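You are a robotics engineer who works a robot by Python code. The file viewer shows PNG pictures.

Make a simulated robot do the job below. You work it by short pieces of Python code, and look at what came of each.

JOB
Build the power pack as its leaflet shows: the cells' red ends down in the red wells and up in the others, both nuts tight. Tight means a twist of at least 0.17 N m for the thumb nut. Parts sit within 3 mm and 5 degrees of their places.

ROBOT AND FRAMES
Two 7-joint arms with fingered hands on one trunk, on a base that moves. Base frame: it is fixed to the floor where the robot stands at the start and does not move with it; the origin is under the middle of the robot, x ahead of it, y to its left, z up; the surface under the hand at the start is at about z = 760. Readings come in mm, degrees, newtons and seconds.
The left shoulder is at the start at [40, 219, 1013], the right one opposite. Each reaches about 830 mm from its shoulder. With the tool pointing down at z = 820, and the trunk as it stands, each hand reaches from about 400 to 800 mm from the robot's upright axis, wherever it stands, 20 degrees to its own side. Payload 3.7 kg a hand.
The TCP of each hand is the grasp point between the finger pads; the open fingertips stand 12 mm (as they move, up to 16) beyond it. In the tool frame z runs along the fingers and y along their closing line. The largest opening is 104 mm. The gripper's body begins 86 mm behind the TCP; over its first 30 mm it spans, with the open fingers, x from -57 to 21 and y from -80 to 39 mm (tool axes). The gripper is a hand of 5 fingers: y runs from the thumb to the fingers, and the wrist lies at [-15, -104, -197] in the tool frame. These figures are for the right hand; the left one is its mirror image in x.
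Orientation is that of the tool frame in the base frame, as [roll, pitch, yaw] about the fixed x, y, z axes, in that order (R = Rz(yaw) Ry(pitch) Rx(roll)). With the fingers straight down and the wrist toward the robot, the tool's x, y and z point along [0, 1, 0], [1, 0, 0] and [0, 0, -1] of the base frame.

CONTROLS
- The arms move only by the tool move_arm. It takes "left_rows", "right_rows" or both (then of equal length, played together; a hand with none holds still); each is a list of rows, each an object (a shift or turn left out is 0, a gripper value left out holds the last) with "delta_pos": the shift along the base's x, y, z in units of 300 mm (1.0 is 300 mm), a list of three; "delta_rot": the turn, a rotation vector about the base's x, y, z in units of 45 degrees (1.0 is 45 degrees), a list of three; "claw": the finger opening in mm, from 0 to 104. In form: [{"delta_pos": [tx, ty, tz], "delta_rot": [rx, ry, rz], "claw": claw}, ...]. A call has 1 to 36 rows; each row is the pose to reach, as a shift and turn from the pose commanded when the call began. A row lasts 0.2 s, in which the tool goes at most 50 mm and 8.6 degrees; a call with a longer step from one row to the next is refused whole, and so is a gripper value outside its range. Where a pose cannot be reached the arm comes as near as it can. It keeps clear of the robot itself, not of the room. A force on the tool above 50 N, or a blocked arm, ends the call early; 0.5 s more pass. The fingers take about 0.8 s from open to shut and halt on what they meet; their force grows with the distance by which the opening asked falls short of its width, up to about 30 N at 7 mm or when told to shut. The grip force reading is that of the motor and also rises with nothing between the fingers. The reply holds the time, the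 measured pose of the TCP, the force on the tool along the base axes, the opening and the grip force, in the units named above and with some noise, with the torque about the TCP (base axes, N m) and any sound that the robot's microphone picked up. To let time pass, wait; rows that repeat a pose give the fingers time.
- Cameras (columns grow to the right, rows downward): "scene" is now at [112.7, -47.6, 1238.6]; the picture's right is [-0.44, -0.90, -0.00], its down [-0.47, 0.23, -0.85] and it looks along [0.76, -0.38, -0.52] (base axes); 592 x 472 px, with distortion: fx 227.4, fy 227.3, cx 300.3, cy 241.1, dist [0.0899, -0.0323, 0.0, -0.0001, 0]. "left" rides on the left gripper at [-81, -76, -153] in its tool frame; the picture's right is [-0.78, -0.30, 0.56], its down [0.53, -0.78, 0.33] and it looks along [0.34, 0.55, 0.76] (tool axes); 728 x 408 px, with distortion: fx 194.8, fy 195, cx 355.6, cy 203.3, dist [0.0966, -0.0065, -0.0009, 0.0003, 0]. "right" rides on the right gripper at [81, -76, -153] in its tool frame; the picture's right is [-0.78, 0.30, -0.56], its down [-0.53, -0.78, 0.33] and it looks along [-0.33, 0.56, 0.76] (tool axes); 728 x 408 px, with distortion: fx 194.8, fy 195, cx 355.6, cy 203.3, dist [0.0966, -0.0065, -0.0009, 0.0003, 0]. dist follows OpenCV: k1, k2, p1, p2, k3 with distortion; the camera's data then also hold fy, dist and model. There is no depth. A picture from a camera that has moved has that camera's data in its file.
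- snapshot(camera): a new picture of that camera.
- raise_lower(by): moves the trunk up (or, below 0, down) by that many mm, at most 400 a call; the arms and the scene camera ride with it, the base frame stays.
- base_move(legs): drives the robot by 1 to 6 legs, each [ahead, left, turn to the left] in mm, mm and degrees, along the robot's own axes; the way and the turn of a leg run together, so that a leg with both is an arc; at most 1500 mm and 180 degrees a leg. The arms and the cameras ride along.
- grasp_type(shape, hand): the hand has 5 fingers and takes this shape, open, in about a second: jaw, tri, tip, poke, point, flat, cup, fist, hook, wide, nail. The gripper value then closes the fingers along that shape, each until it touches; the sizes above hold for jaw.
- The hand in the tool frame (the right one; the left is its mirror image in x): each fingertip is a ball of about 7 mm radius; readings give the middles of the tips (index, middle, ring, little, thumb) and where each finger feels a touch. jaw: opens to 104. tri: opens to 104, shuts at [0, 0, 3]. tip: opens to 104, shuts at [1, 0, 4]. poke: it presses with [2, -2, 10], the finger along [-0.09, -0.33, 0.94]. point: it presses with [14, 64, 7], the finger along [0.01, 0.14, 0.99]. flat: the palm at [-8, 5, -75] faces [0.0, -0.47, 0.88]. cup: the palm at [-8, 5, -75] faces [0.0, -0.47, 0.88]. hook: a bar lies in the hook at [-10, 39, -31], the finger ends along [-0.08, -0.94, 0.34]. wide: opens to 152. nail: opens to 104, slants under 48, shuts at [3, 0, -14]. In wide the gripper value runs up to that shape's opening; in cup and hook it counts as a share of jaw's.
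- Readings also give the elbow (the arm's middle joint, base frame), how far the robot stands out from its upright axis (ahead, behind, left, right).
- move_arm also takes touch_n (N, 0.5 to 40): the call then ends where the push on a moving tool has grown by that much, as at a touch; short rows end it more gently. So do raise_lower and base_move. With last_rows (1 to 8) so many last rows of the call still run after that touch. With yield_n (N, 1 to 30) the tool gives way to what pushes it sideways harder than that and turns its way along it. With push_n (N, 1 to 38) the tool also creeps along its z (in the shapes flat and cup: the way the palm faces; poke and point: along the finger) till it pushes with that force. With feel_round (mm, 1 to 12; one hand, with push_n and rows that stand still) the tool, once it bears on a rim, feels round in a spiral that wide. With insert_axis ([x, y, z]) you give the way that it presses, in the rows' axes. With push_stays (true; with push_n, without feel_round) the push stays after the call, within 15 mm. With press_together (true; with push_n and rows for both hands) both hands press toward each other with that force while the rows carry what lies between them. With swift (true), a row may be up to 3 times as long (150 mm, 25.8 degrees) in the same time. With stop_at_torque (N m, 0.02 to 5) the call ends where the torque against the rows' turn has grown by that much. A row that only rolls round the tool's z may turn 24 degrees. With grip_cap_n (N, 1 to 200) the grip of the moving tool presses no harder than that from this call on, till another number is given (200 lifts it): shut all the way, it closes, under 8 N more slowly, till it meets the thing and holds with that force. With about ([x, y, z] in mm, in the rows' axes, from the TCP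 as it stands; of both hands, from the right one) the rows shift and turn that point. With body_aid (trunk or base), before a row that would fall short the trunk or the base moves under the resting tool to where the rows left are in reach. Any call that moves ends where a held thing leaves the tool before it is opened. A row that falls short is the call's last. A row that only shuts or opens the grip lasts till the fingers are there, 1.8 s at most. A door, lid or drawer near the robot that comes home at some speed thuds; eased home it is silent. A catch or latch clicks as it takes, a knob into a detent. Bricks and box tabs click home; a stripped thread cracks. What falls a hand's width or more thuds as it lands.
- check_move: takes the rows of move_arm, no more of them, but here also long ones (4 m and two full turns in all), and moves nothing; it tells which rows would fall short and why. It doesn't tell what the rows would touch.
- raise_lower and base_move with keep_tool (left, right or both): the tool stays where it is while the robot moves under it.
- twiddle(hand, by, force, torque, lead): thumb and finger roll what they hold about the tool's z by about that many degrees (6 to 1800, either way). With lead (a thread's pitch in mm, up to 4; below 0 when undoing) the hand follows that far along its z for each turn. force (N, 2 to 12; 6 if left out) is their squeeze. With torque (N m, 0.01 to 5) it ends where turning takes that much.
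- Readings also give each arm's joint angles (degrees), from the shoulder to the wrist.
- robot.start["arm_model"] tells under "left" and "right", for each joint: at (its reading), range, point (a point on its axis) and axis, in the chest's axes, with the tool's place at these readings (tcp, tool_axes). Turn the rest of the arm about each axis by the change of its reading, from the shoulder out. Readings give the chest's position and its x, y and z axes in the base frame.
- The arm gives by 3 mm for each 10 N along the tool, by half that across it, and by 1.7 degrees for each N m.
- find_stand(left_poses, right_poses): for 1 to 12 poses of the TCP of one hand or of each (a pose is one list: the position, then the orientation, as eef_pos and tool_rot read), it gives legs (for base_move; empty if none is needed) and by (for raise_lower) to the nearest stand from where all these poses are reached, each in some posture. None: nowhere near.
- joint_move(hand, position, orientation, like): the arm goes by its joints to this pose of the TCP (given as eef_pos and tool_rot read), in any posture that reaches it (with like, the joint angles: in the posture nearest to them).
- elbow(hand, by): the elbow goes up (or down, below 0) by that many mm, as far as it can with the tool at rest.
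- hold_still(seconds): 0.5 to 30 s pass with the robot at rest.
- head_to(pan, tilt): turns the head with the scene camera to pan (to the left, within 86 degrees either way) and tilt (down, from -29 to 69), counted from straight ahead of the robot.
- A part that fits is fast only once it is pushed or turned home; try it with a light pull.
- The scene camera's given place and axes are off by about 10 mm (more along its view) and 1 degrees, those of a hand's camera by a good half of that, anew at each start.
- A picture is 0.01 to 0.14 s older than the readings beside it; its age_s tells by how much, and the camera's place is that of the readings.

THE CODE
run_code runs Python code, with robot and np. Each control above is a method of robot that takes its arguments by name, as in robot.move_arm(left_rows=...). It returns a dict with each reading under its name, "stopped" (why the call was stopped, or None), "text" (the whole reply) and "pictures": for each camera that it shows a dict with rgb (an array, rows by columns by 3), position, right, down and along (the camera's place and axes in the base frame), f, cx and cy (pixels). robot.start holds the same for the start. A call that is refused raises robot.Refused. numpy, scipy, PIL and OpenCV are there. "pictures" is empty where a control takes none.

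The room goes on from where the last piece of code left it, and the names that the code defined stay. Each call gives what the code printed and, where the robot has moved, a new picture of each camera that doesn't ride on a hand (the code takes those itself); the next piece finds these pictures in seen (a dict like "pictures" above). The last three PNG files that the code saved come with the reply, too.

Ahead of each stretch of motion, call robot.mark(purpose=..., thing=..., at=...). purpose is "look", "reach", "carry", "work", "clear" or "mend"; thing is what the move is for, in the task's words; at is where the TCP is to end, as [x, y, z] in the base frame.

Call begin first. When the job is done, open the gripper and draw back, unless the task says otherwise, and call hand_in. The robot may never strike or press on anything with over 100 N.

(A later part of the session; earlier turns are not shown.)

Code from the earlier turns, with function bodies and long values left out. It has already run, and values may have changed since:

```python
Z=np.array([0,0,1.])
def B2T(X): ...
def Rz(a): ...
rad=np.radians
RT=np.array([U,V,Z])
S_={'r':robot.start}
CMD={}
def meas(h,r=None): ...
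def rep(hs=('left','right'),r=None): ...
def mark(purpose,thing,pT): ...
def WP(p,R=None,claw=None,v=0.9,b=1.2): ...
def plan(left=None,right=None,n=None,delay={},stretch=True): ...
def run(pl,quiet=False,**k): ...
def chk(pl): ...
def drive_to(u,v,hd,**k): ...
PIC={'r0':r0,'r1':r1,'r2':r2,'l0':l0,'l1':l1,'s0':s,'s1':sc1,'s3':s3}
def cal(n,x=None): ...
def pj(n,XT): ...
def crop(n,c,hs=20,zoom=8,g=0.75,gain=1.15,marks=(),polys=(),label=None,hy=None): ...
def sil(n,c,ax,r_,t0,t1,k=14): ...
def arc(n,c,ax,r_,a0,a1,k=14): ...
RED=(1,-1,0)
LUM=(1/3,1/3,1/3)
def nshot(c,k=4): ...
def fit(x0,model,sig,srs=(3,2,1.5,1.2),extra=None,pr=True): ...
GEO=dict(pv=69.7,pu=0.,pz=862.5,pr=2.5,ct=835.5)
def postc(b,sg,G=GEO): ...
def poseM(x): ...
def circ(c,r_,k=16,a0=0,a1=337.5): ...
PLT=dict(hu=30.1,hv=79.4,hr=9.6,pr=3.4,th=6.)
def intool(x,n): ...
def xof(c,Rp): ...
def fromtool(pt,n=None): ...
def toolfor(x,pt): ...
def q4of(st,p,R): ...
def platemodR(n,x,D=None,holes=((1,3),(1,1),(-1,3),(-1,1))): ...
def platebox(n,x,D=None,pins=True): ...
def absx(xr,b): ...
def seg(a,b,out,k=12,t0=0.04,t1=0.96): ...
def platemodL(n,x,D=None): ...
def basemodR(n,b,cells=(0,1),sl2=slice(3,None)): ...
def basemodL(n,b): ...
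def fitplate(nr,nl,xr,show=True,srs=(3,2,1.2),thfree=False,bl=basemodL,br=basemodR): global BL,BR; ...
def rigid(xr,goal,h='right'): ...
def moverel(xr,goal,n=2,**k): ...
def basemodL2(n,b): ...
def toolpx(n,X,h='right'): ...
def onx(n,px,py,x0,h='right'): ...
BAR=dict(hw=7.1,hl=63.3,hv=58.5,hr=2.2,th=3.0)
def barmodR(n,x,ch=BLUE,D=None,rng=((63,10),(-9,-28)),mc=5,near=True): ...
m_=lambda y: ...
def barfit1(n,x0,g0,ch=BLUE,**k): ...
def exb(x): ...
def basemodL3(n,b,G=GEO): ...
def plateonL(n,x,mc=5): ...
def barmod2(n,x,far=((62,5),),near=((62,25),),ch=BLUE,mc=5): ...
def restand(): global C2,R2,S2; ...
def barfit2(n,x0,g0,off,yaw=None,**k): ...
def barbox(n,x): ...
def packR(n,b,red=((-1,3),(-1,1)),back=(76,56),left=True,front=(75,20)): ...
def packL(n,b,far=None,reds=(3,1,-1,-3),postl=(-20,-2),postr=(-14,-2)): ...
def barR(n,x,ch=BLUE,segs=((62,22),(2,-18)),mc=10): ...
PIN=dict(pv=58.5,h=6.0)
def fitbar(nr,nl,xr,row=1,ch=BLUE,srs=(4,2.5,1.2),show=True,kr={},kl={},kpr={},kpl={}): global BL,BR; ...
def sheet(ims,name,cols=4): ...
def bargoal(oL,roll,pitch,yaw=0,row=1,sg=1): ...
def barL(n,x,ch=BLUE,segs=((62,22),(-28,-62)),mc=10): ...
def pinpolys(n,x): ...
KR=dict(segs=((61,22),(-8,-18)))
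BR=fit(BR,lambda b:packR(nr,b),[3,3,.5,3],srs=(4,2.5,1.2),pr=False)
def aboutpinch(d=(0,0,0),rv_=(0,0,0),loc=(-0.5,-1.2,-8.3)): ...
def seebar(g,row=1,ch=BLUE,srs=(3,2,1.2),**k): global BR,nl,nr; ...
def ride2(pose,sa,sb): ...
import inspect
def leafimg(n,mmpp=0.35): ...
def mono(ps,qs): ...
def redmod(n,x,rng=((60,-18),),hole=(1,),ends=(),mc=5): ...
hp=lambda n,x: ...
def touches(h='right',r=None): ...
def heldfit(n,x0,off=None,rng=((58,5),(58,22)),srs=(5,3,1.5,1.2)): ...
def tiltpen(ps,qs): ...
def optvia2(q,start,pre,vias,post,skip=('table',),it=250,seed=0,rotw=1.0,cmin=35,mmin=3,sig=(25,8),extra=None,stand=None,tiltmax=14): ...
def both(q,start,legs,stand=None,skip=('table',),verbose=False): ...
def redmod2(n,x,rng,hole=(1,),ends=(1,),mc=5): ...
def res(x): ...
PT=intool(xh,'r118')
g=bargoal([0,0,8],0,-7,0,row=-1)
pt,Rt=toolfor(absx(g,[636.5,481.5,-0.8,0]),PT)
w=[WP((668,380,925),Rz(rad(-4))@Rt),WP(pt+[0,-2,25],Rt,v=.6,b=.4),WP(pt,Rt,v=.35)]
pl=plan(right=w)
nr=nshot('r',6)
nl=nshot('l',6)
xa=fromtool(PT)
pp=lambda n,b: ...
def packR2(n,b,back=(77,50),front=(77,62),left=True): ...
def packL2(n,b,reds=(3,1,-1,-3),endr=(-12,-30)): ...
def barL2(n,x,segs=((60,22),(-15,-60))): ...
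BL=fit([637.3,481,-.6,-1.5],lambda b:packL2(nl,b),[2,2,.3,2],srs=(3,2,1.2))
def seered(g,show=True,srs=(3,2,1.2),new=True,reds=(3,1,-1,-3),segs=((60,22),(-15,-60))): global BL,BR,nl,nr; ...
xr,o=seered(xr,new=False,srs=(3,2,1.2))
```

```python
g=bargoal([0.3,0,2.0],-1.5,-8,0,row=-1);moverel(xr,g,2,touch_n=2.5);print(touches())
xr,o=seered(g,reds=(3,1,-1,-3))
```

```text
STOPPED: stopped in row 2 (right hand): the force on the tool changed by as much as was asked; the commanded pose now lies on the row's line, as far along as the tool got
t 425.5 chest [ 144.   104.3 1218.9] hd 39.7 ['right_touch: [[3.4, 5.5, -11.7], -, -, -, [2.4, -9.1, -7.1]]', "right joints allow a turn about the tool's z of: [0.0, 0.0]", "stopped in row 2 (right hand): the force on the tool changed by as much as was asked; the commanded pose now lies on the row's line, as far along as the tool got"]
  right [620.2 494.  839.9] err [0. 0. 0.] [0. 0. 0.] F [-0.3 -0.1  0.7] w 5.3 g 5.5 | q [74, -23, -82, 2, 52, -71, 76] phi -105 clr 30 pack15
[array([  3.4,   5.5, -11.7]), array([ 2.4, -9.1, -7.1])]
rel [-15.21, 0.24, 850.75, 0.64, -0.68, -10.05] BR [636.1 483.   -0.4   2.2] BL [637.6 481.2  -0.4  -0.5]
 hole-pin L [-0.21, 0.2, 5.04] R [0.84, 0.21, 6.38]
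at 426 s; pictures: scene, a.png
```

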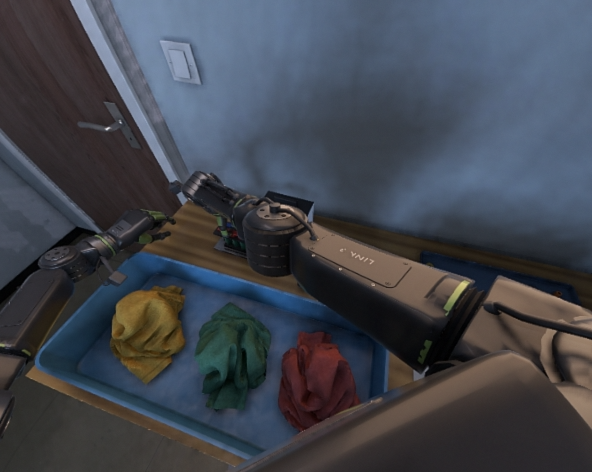

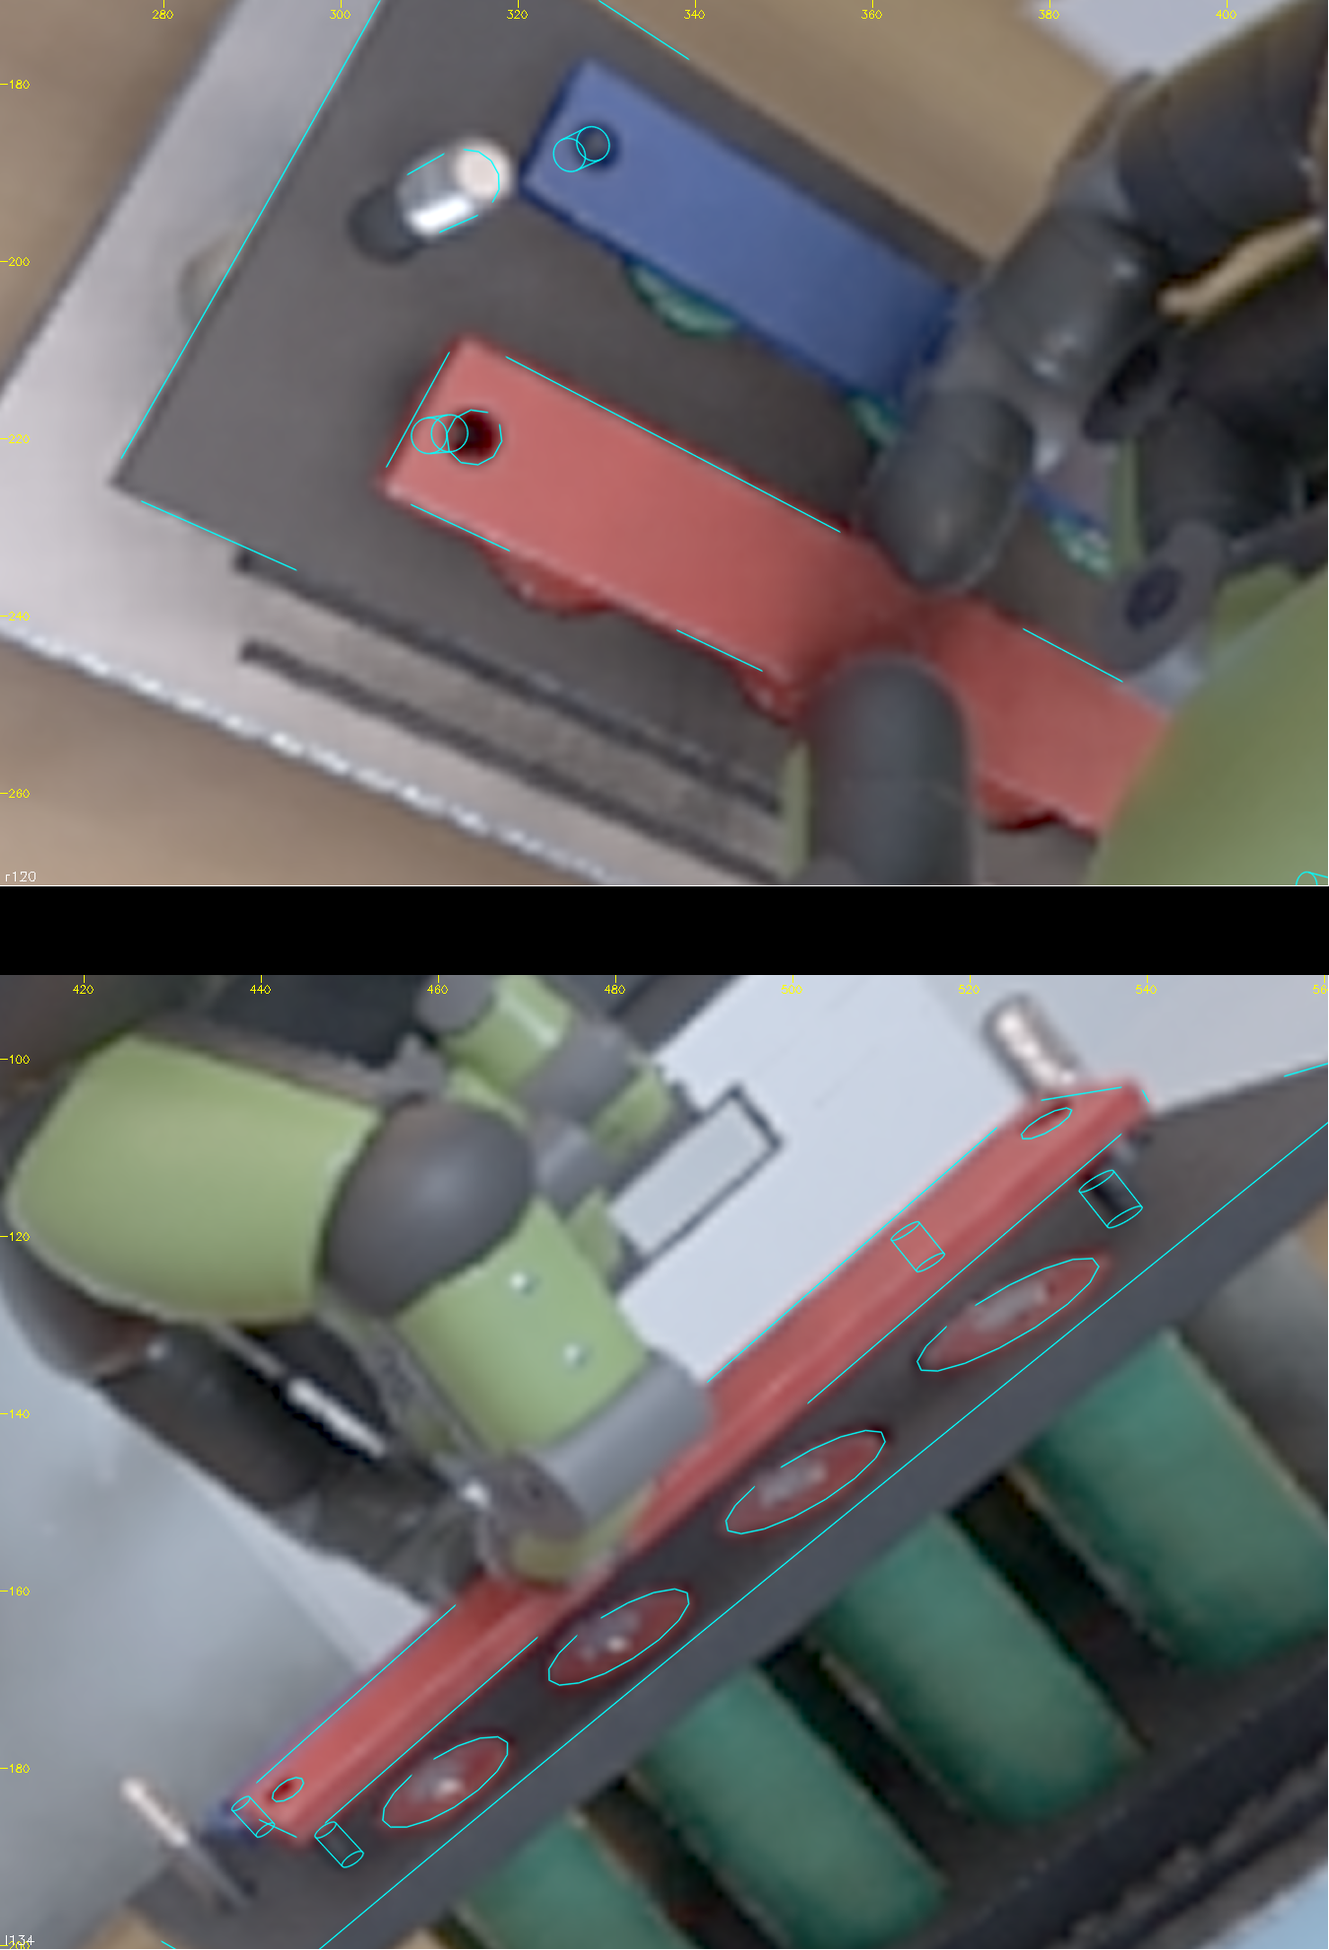

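```python
x,y,h0=S_['r']['robot x, y, heading'];print(B2T([x,y,0]),h0)
r=drive_to(139,139,39.7,keep_tool='right');restand();rep();print(touches())
nl=nshot('l',6);BL=fit(BL,lambda b:packL2(nl,b),[4,4,.3,2],srs=(6,4,3,2,1.2))
p,R=meas('right');p0,R0_=meas('right',PIC[nr]['read']);print(p-p0)
xr,o=seered(xr+np.r_[(p-p0),0,0,0],srs=(4,3,2,1.2))
```

```text
[142.4  99.2   0. ] 14.7
t 426.1 chest [ 143.9  104.4 1218.9] hd 39.7 ['right_touch: [[2.7, 5.1, -10.9], -, -, -, [2.2, -9.0, -6.9]]', 'cut short: leg 1']
  left [550.2 648.9 889.3] err [0. 0. 0.] [0. 0. 0.] F [ 0.3 -0.3  0.5] w 19.3 g 0.0 | q [46, 30, -45, 52, 134, -40, -99] phi 57 clr 27 bin14
  right [620.2 493.9 839.9] err [0. 0. 0.] [0. 0. 0.] F [ 0.3 -0.3  0.3] w 5.3 g 5.8 | q [74, -23, -82, 2, 52, -71, 76] phi -105 clr 30 pack15
[array([  2.7,   5.1, -10.9]), array([ 2.2, -9. , -6.9])]
fit [637.87, 480.9, -0.23, -0.7] sd [0.47, 0.3, 0.26, 0.25] n 56/119 med 0.14
[ 0.  -0.1  0. ]
rel [-15.28, 0.25, 850.63, 0.62, -0.79, -9.88] BR [636.3 483.   -0.4   2. ] BL [637.7 481.1  -0.2  -0.6]
 hole-pin L [-0.25, 0.2, 4.8] R [0.72, 0.21, 6.37]
at 426 s; pictures: scene, a.png
```

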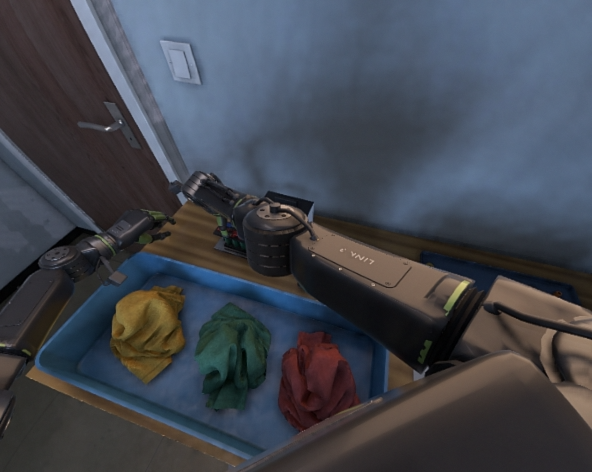

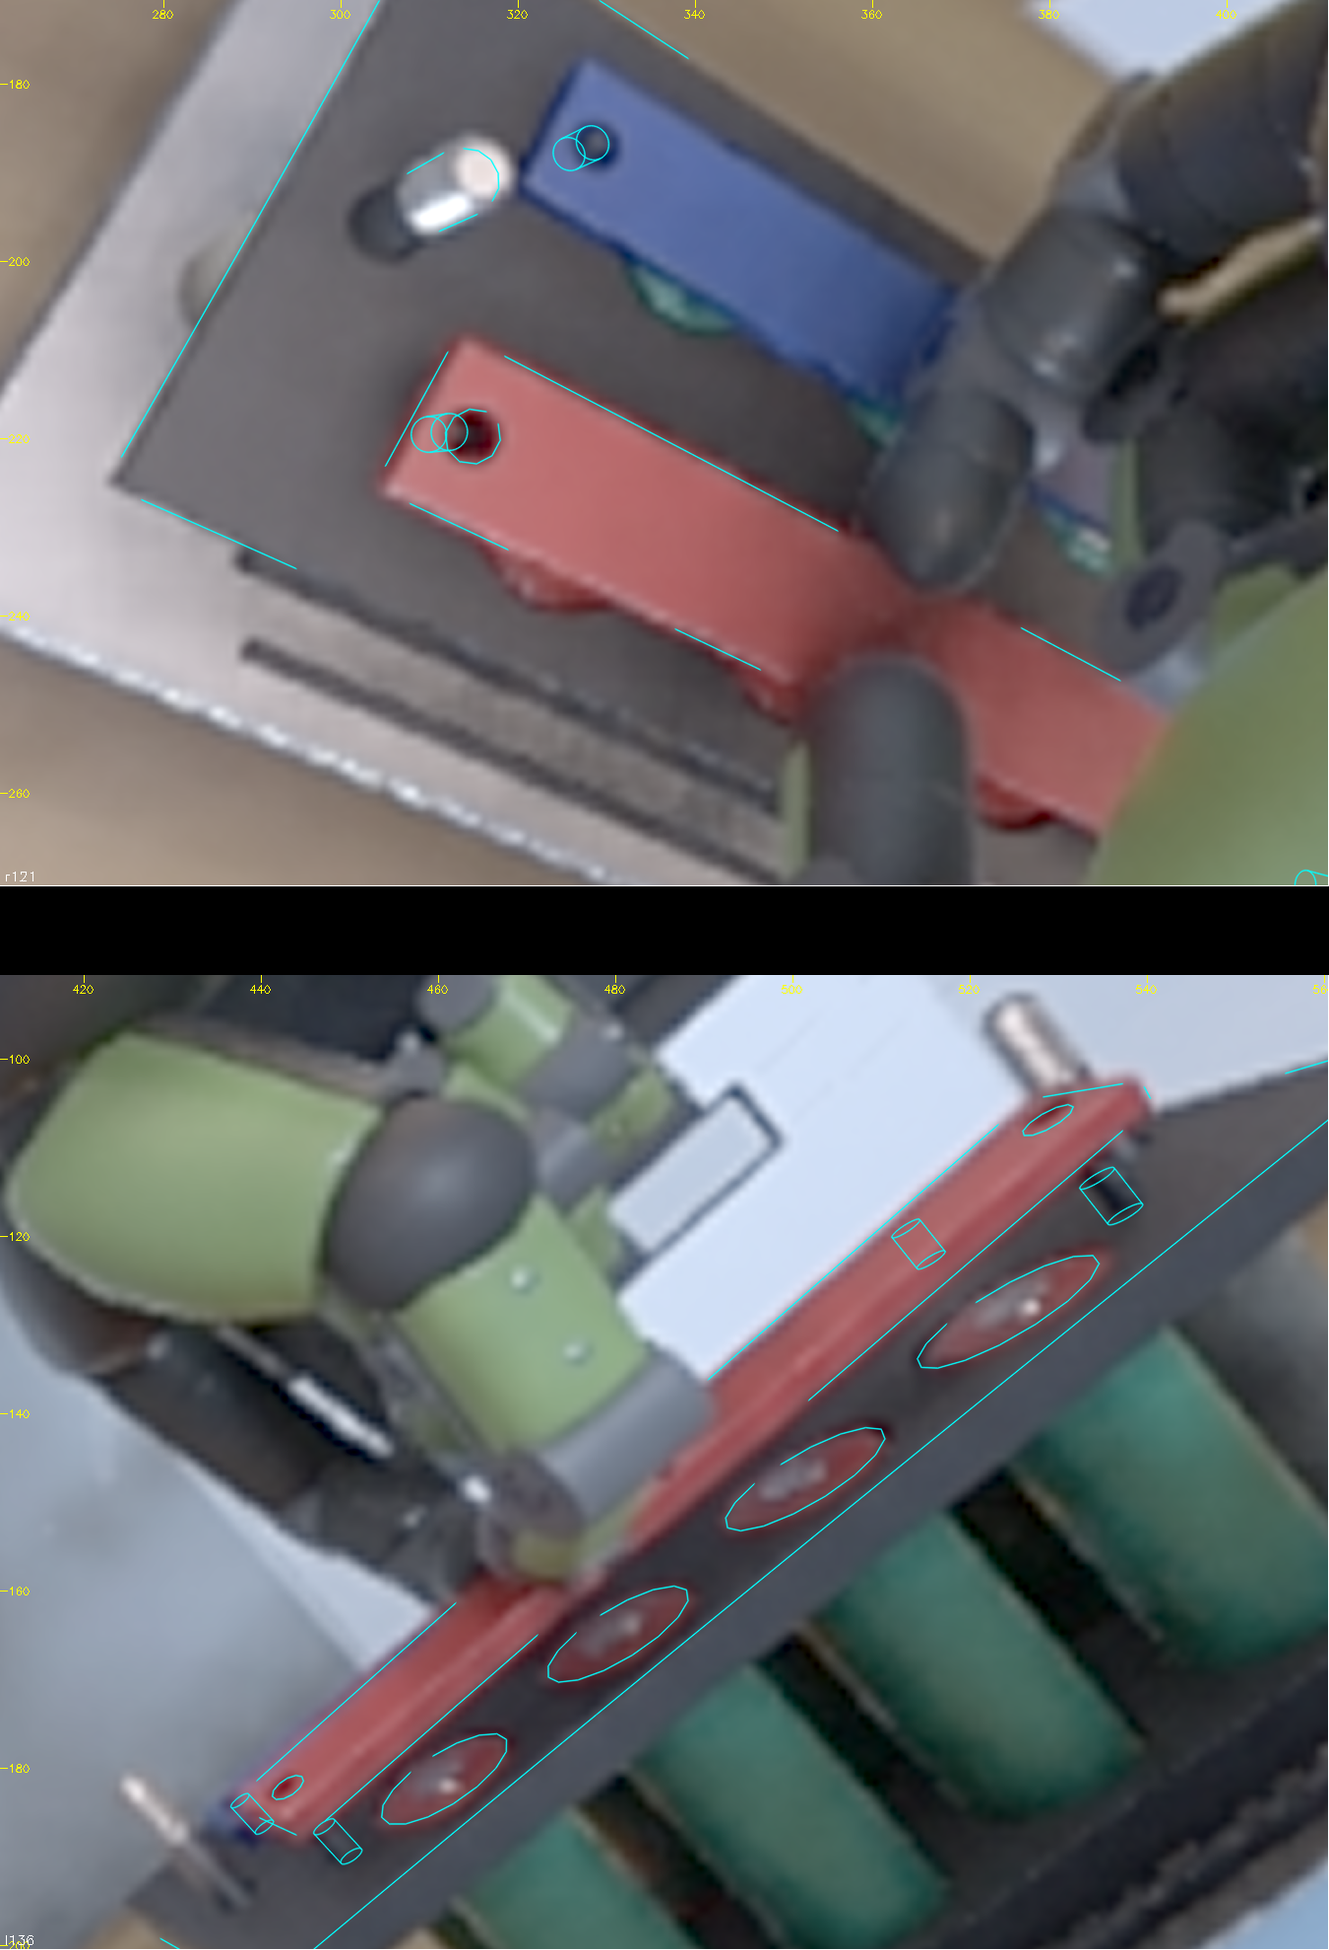

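```python
mark('mend','red bar',(620,494,846))
p0,R0_=CMD['right'];pl=plan(right=[WP(p0+[-1,-14,10],v=.3,b=.15),WP(p0+[0,-40,17],v=.35)]);chk(pl)
r=run(pl);print(touches())
r=drive_to(140,139,39.7);restand();rep();print(touches())
```

```text
4 rows; every row is in reach
t 427.9 chest [ 144.4  104.  1219.1] hd 39.7 ['right_touch: [[3.2, 5.4, -11.7], -, -, -, [1.1, -9.3, -6.4]]', "right joints allow a turn about the tool's z of: [20.0, -110.0]"]
  right [620.8 451.5 857.7] err [ 0.5 -2.4  0.8] [ 0.   0.1 -0. ] F [0.3 0.1 0.4] w 5.3 g 6.2 | q [72, 2, -84, 50, 50, -86, 94] phi 77 clr 47 pack15
[array([  3.2,   5.4, -11.7]), array([ 1.1, -9.3, -6.4])]
t 429.4 chest [ 140.9  145.2 1219.6] hd 39.9 ['right_touch: [[2.6, 5.3, -10.4], -, -, -, [2.4, -9.2, -7.0]]']
  left [544.  691.7 889.2] err [0. 0. 0.] [0. 0. 0.] F [-0.2 -0.2 -0.3] w 19.3 g 0.0 | q [46, 30, -45, 52, 134, -40, -99] phi 57 clr 31 bin14
  right [616.6 495.4 856.9] err [0. 0. 0.] [0. 0. 0.] F [-0.1 -0.   0.5] w 5.3 g 5.8 | q [72, 2, -84, 50, 50, -86, 94] phi 77 clr 48 pack15
[array([  2.6,   5.3, -10.4]), array([ 2.4, -9.2, -7. ])]
at 429 s; pictures: scene
```

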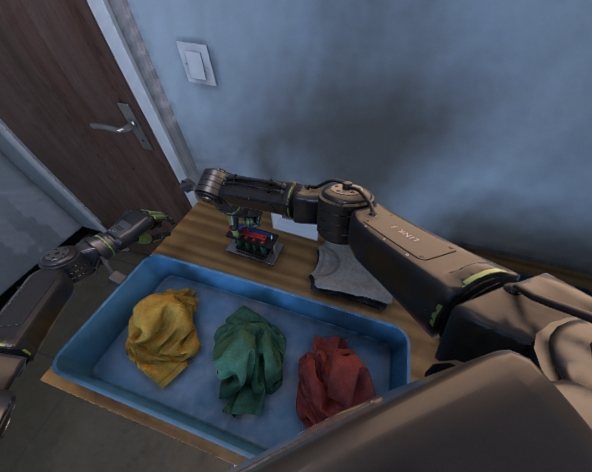

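```python
mark('carry','red bar',(620,494,830))
nl=nshot('l',6);BL=fit(BL,lambda b:packL2(nl,b),[4,4,.3,2],srs=(6,4,3,2,1.2))
p,R=meas('right');p0,R0_=meas('right',PIC[nr]['read']);print(p-p0)
xr2,o=seered(xr+np.r_[(p-p0),0.2,0,0],srs=(4,3,2,1.2))
```

```text
fit [638.2, 480.18, -0.24, -2.15] sd [0.5, 0.38, 0.23, 0.26] n 83/119 med 0.17
[-3.7  1.5 17. ]
rel [-20.6, 2.43, 868.09, 0.98, -0.65, -8.77] BR [636.9 483.2  -0.4   1.4] BL [638.3 480.1  -0.3  -2.2]
 hole-pin L [-6.04, 2.38, 22.39] R [-4.26, 2.41, 23.69]
at 429 s; pictures: a.png
```

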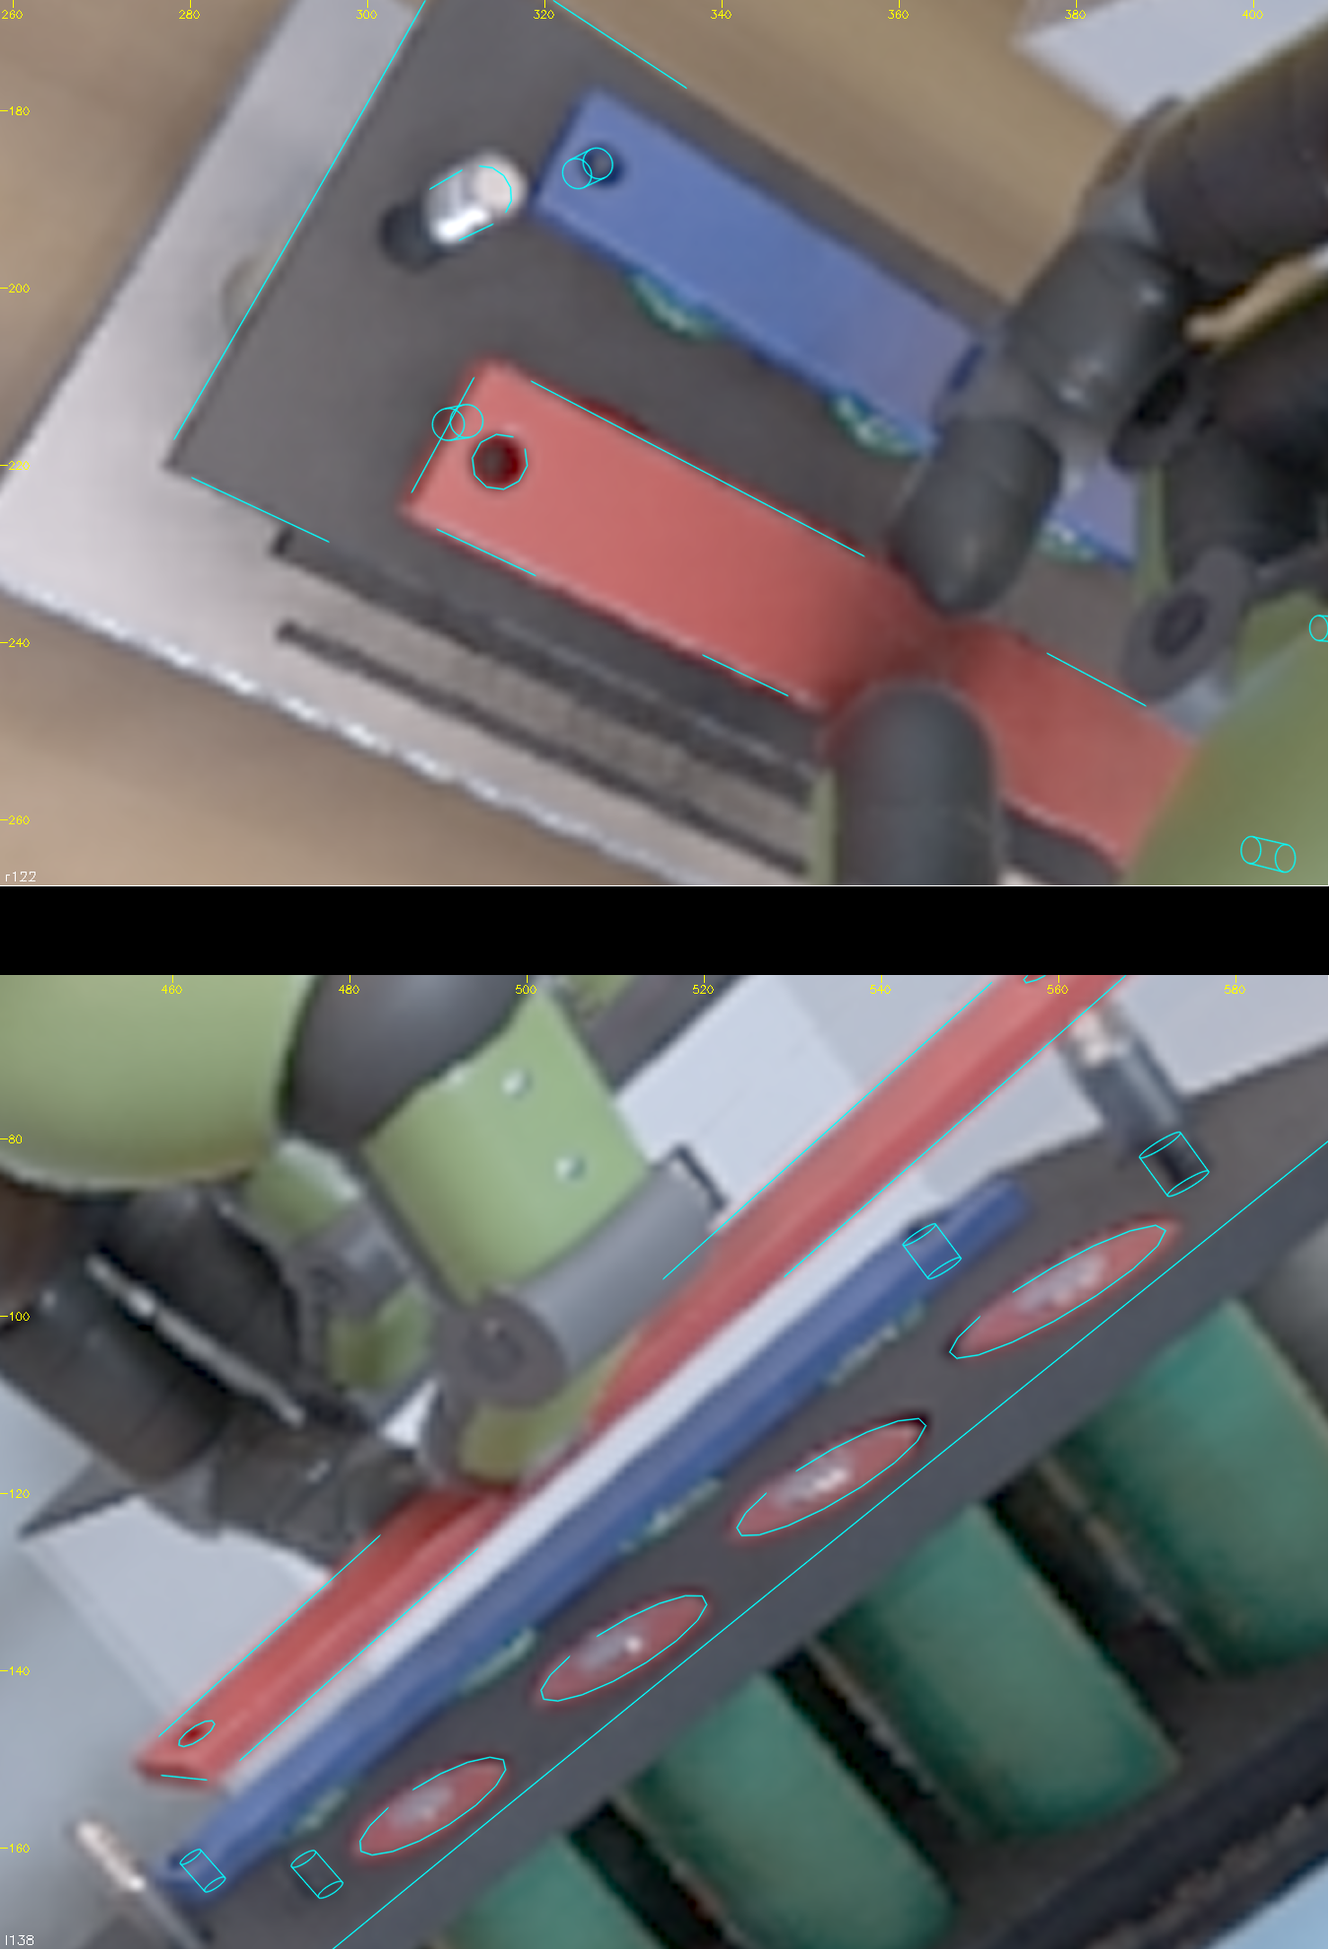

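```python
def packR2(n,b,back=(77,50),front=(77,64),left=True):
    c,R=poseM([b[0],b[1],835.5+b[3],b[2],0,0]);T=lambda X:c+X@R.T;hu,hv=PLT['hu'],PLT['hv'];o=[];cam=R.T@(B2T(cal(n)['position'])-c)
    def add(s,ch,pol,mc): o.append((n,T(s[0]),T(s[1]),ch,pol,mc))
    z=-8.*(cam[1]>hv)
    if left: add(seg([hu,hv,z],[-hu,hv,z],[0,1,0],16),LUM,-1,6)
    z=-8.*(cam[0]>hu)
    if back: add(seg([hu,back[0],z],[hu,back[1],z],[1,0,0],8),LUM,-1,6)
    z=-8.*(cam[0]<-hu)
    if front: add(seg([-hu,front[0],z],[-hu,front[1],z],[-1,0,0],8),LUM,-1,6)
    pc=postc(b,1);o.append((n,*arc(n,pc-Z*0.4,Z,2.45,110,250,6),LUM,1,15))
    o+=[(n,X,Xo,LUM,1,15) for X,Xo in sil(n,pc,Z,2.7,-12,-2,6)]
    return o
print(B2T(cal(nr)['position']),GEO)
xr2,o=seered(xr2,new=False,srs=(3,2,1.2))
sheet([crop(nr,(305,200),40,16,hy=35,g=0.55,polys=[pj(nr,q[1]) for q in packR2(nr,BR)]+pp(nr,BR)+barbox(nr,absx([14.9,0,839.2,0,0,0],BR))[::2])],'a.png',1)
```

```text
[ 591.5  582.1 1008.1] {'pv': 70.0, 'pu': 0.0, 'pz': 860.7, 'pr': 2.75, 'ct': 835.5}
rel [-21.16, 3.09, 868.33, 0.94, -0.64, -8.64] BR [637.7 482.2  -0.3  -0.2] BL [638.4 480.   -0.2  -2.3]
 hole-pin L [-6.57, 3.05, 22.63] R [-4.87, 3.07, 23.91]
at 429 s; pictures: a.png
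```

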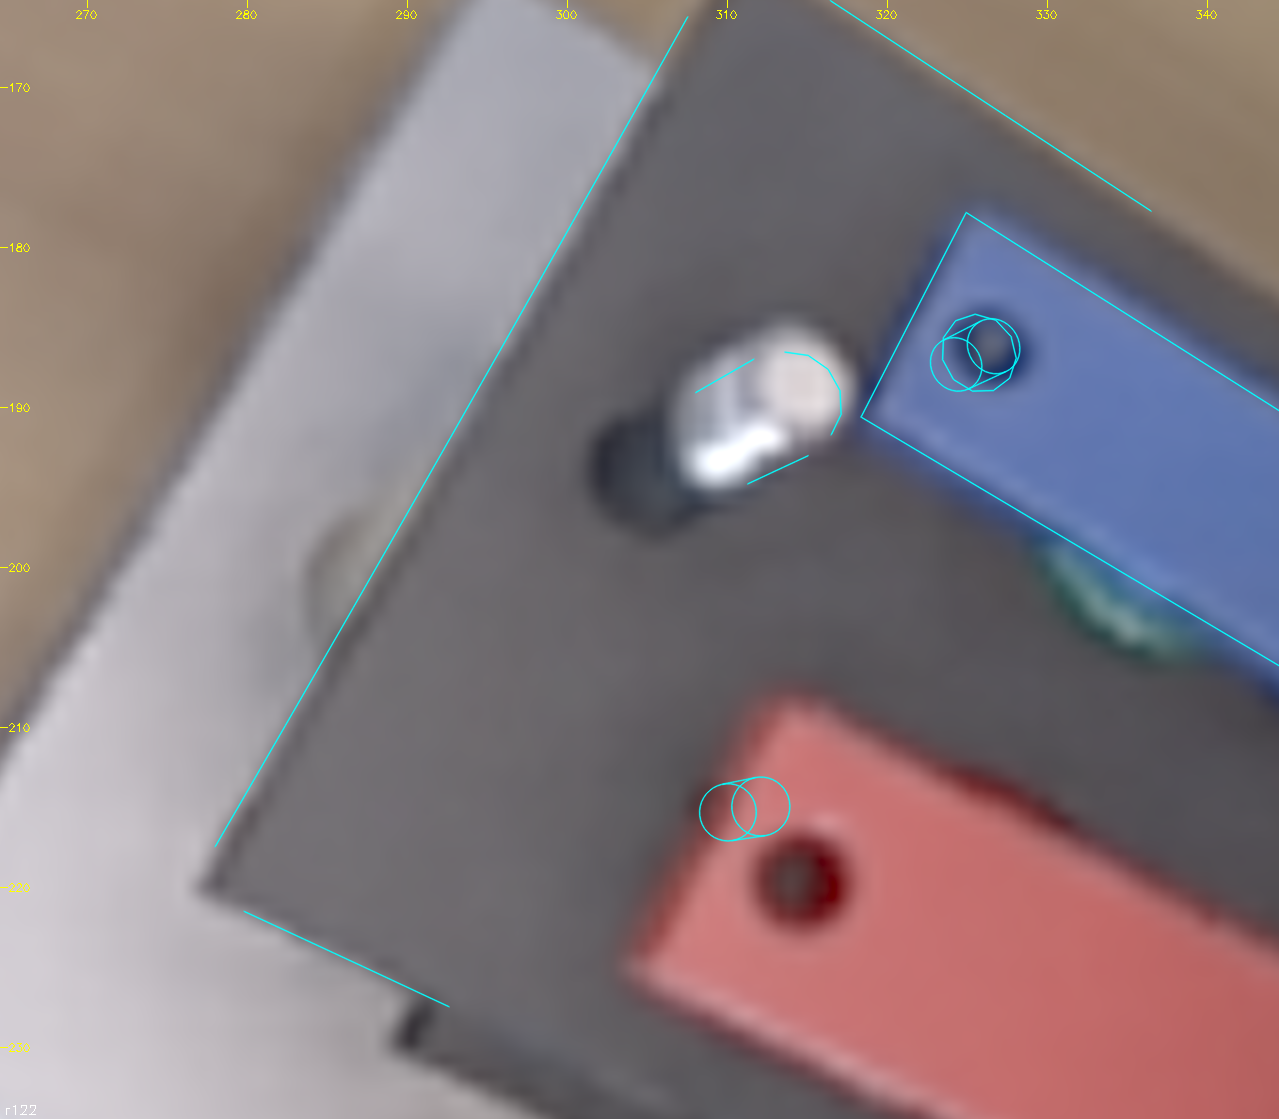

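```python
g=bargoal([0.2,0,2.5],-1.5,-8,0,row=-1);p1,R1=rigid(xr2,g)
r=run(plan(right=[WP(p1+[0,0,7],R1,v=.3,b=.08),WP(p1,R1,v=.15)]));print(touches())
xr,o=seered(g)
```

```text
t 430.5 chest [ 141.1  141.6 1218.3] hd 39.9 ['right_touch: [[3.1, 4.3, -11.3], -, -, -, [0.3, -9.6, -7.2]]', "right joints allow a turn about the tool's z of: [10.0, -110.0]"]
  right [622.2 489.4 839.8] err [-0.4 -2.9  2.3] [0.1 0.  0. ] F [ 0.3 -0.1  2.1] w 5.3 g 5.9 | q [70, 0, -84, 44, 50, -84, 92] phi 77 clr 29 pack15
[array([  3.1,   4.3, -11.3]), array([ 0.3, -9.6, -7.2])]
rel [-15.11, -1.0, 851.24, -0.52, -1.25, -10.49] BR [636.7 482.8  -0.4  -0.2] BL [637.9 479.4  -0.3  -2.7]
 hole-pin L [1.19, -1.11, 4.96] R [-0.31, -1.07, 7.44]
at 430 s; pictures: scene, a.png
```

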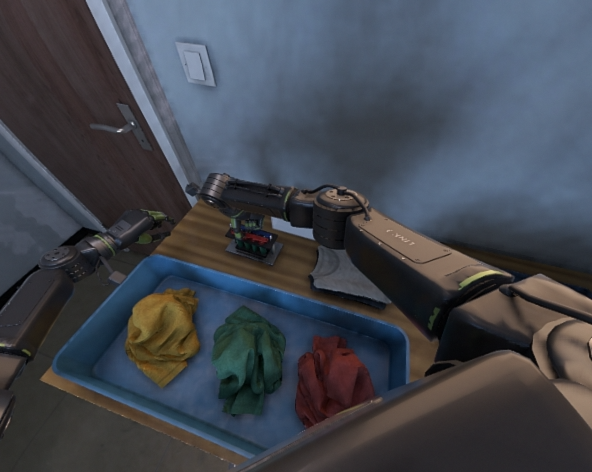

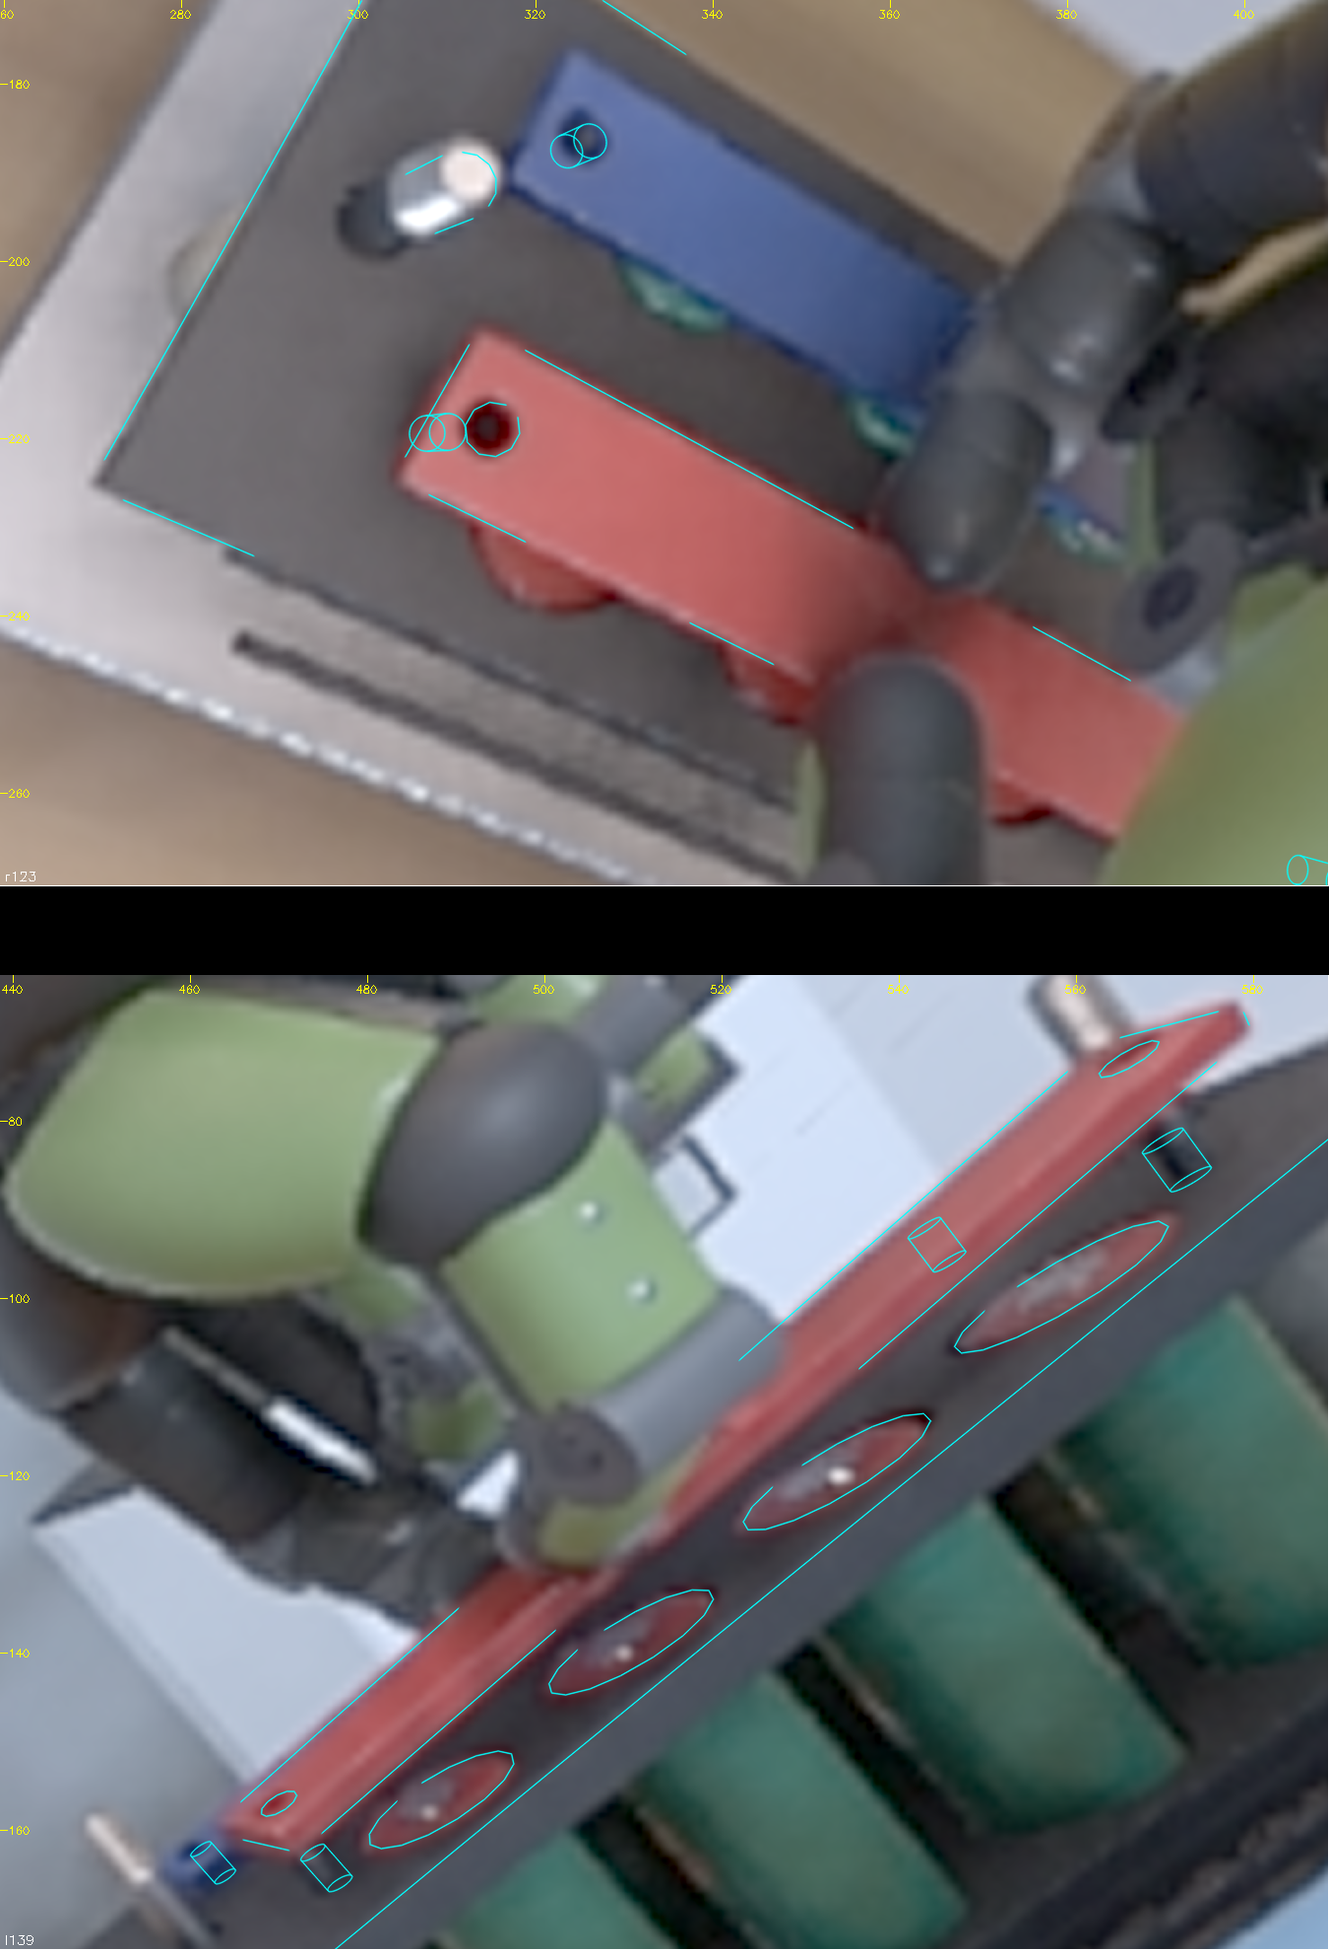

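```python
print([l for l in S_['r']['text'].split('\n') if l.startswith('right')])
for k in ('r119','r120','r121','r122','r123'):
    rd=PIC[k]['read'];print(k,meas('right',rd)[0].round(1),(RT@np.array(rd['right_force'])).round(2),[ (kk,(RT@np.array(rd[kk])).round(3).tolist()) for kk in rd if kk.startswith('right_ft')])
ns=nshot('s',8)
sheet([crop(nl,(485,130),45,13,hy=40,g=0.45,gain=1.5),crop(ns,pj(ns,[636,482,850])[0],30,20,hy=26,g=0.5)],'a.png',1)
```

```text
['right_eef_pos: [770.1, 183.3, 839.8]', 'right_tool_rot: [-164.4, 3.4, 60.4]', 'right_force: [0.2, -0.2, 2.1]', 'right_ft_torque: [-0.01, -0.08, -0.02]', 'right_width: 5.3', 'right_grasp_force: 5.9', 'right_shape: nail', 'right_fingertips: [[3.7, 9.5, -13.0], [-8.7, -1.6, -59.7], [-24.6, -4.2, -65.5], [-36.8, -6.5, -70.1], [3.3, -14.0, -15.2]]', 'right_touch: [[3.1, 4.3, -11.3], -, -, -, [0.3, -9.6, -7.2]]', 'right_joint angles: [70.5, -0.2, -83.5, 44.4, 50.0, -84.1, 91.9]', 'right_elbow: [565.8, -32.9, 1115.9]', "right joints allow a turn about the tool's z of: [10.0, -110.0]"]
r119 [621.2 495.6 842.8] [ 0.2 -0.4 -0.7] [('right_ft_torque', [0.001, 0.022, 0.03])]
r120 [620.2 494.  839.9] [-0.3 -0.1  0.7] [('right_ft_torque', [0.004, -0.009, -0.01])]
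r121 [620.2 493.9 839.9] [ 0.3 -0.3  0.3] [('right_ft_torque', [-0.022, 0.001, 0.01])]
r122 [616.6 495.4 856.9] [-0.1 -0.   0.5] [('right_ft_torque', [0.045, -0.001, -0.03])]
r123 [622.2 489.4 839.8] [ 0.3 -0.1  2.1] [('right_ft_torque', [0.024, -0.077, -0.02])]
at 430 s; pictures: a.png
```

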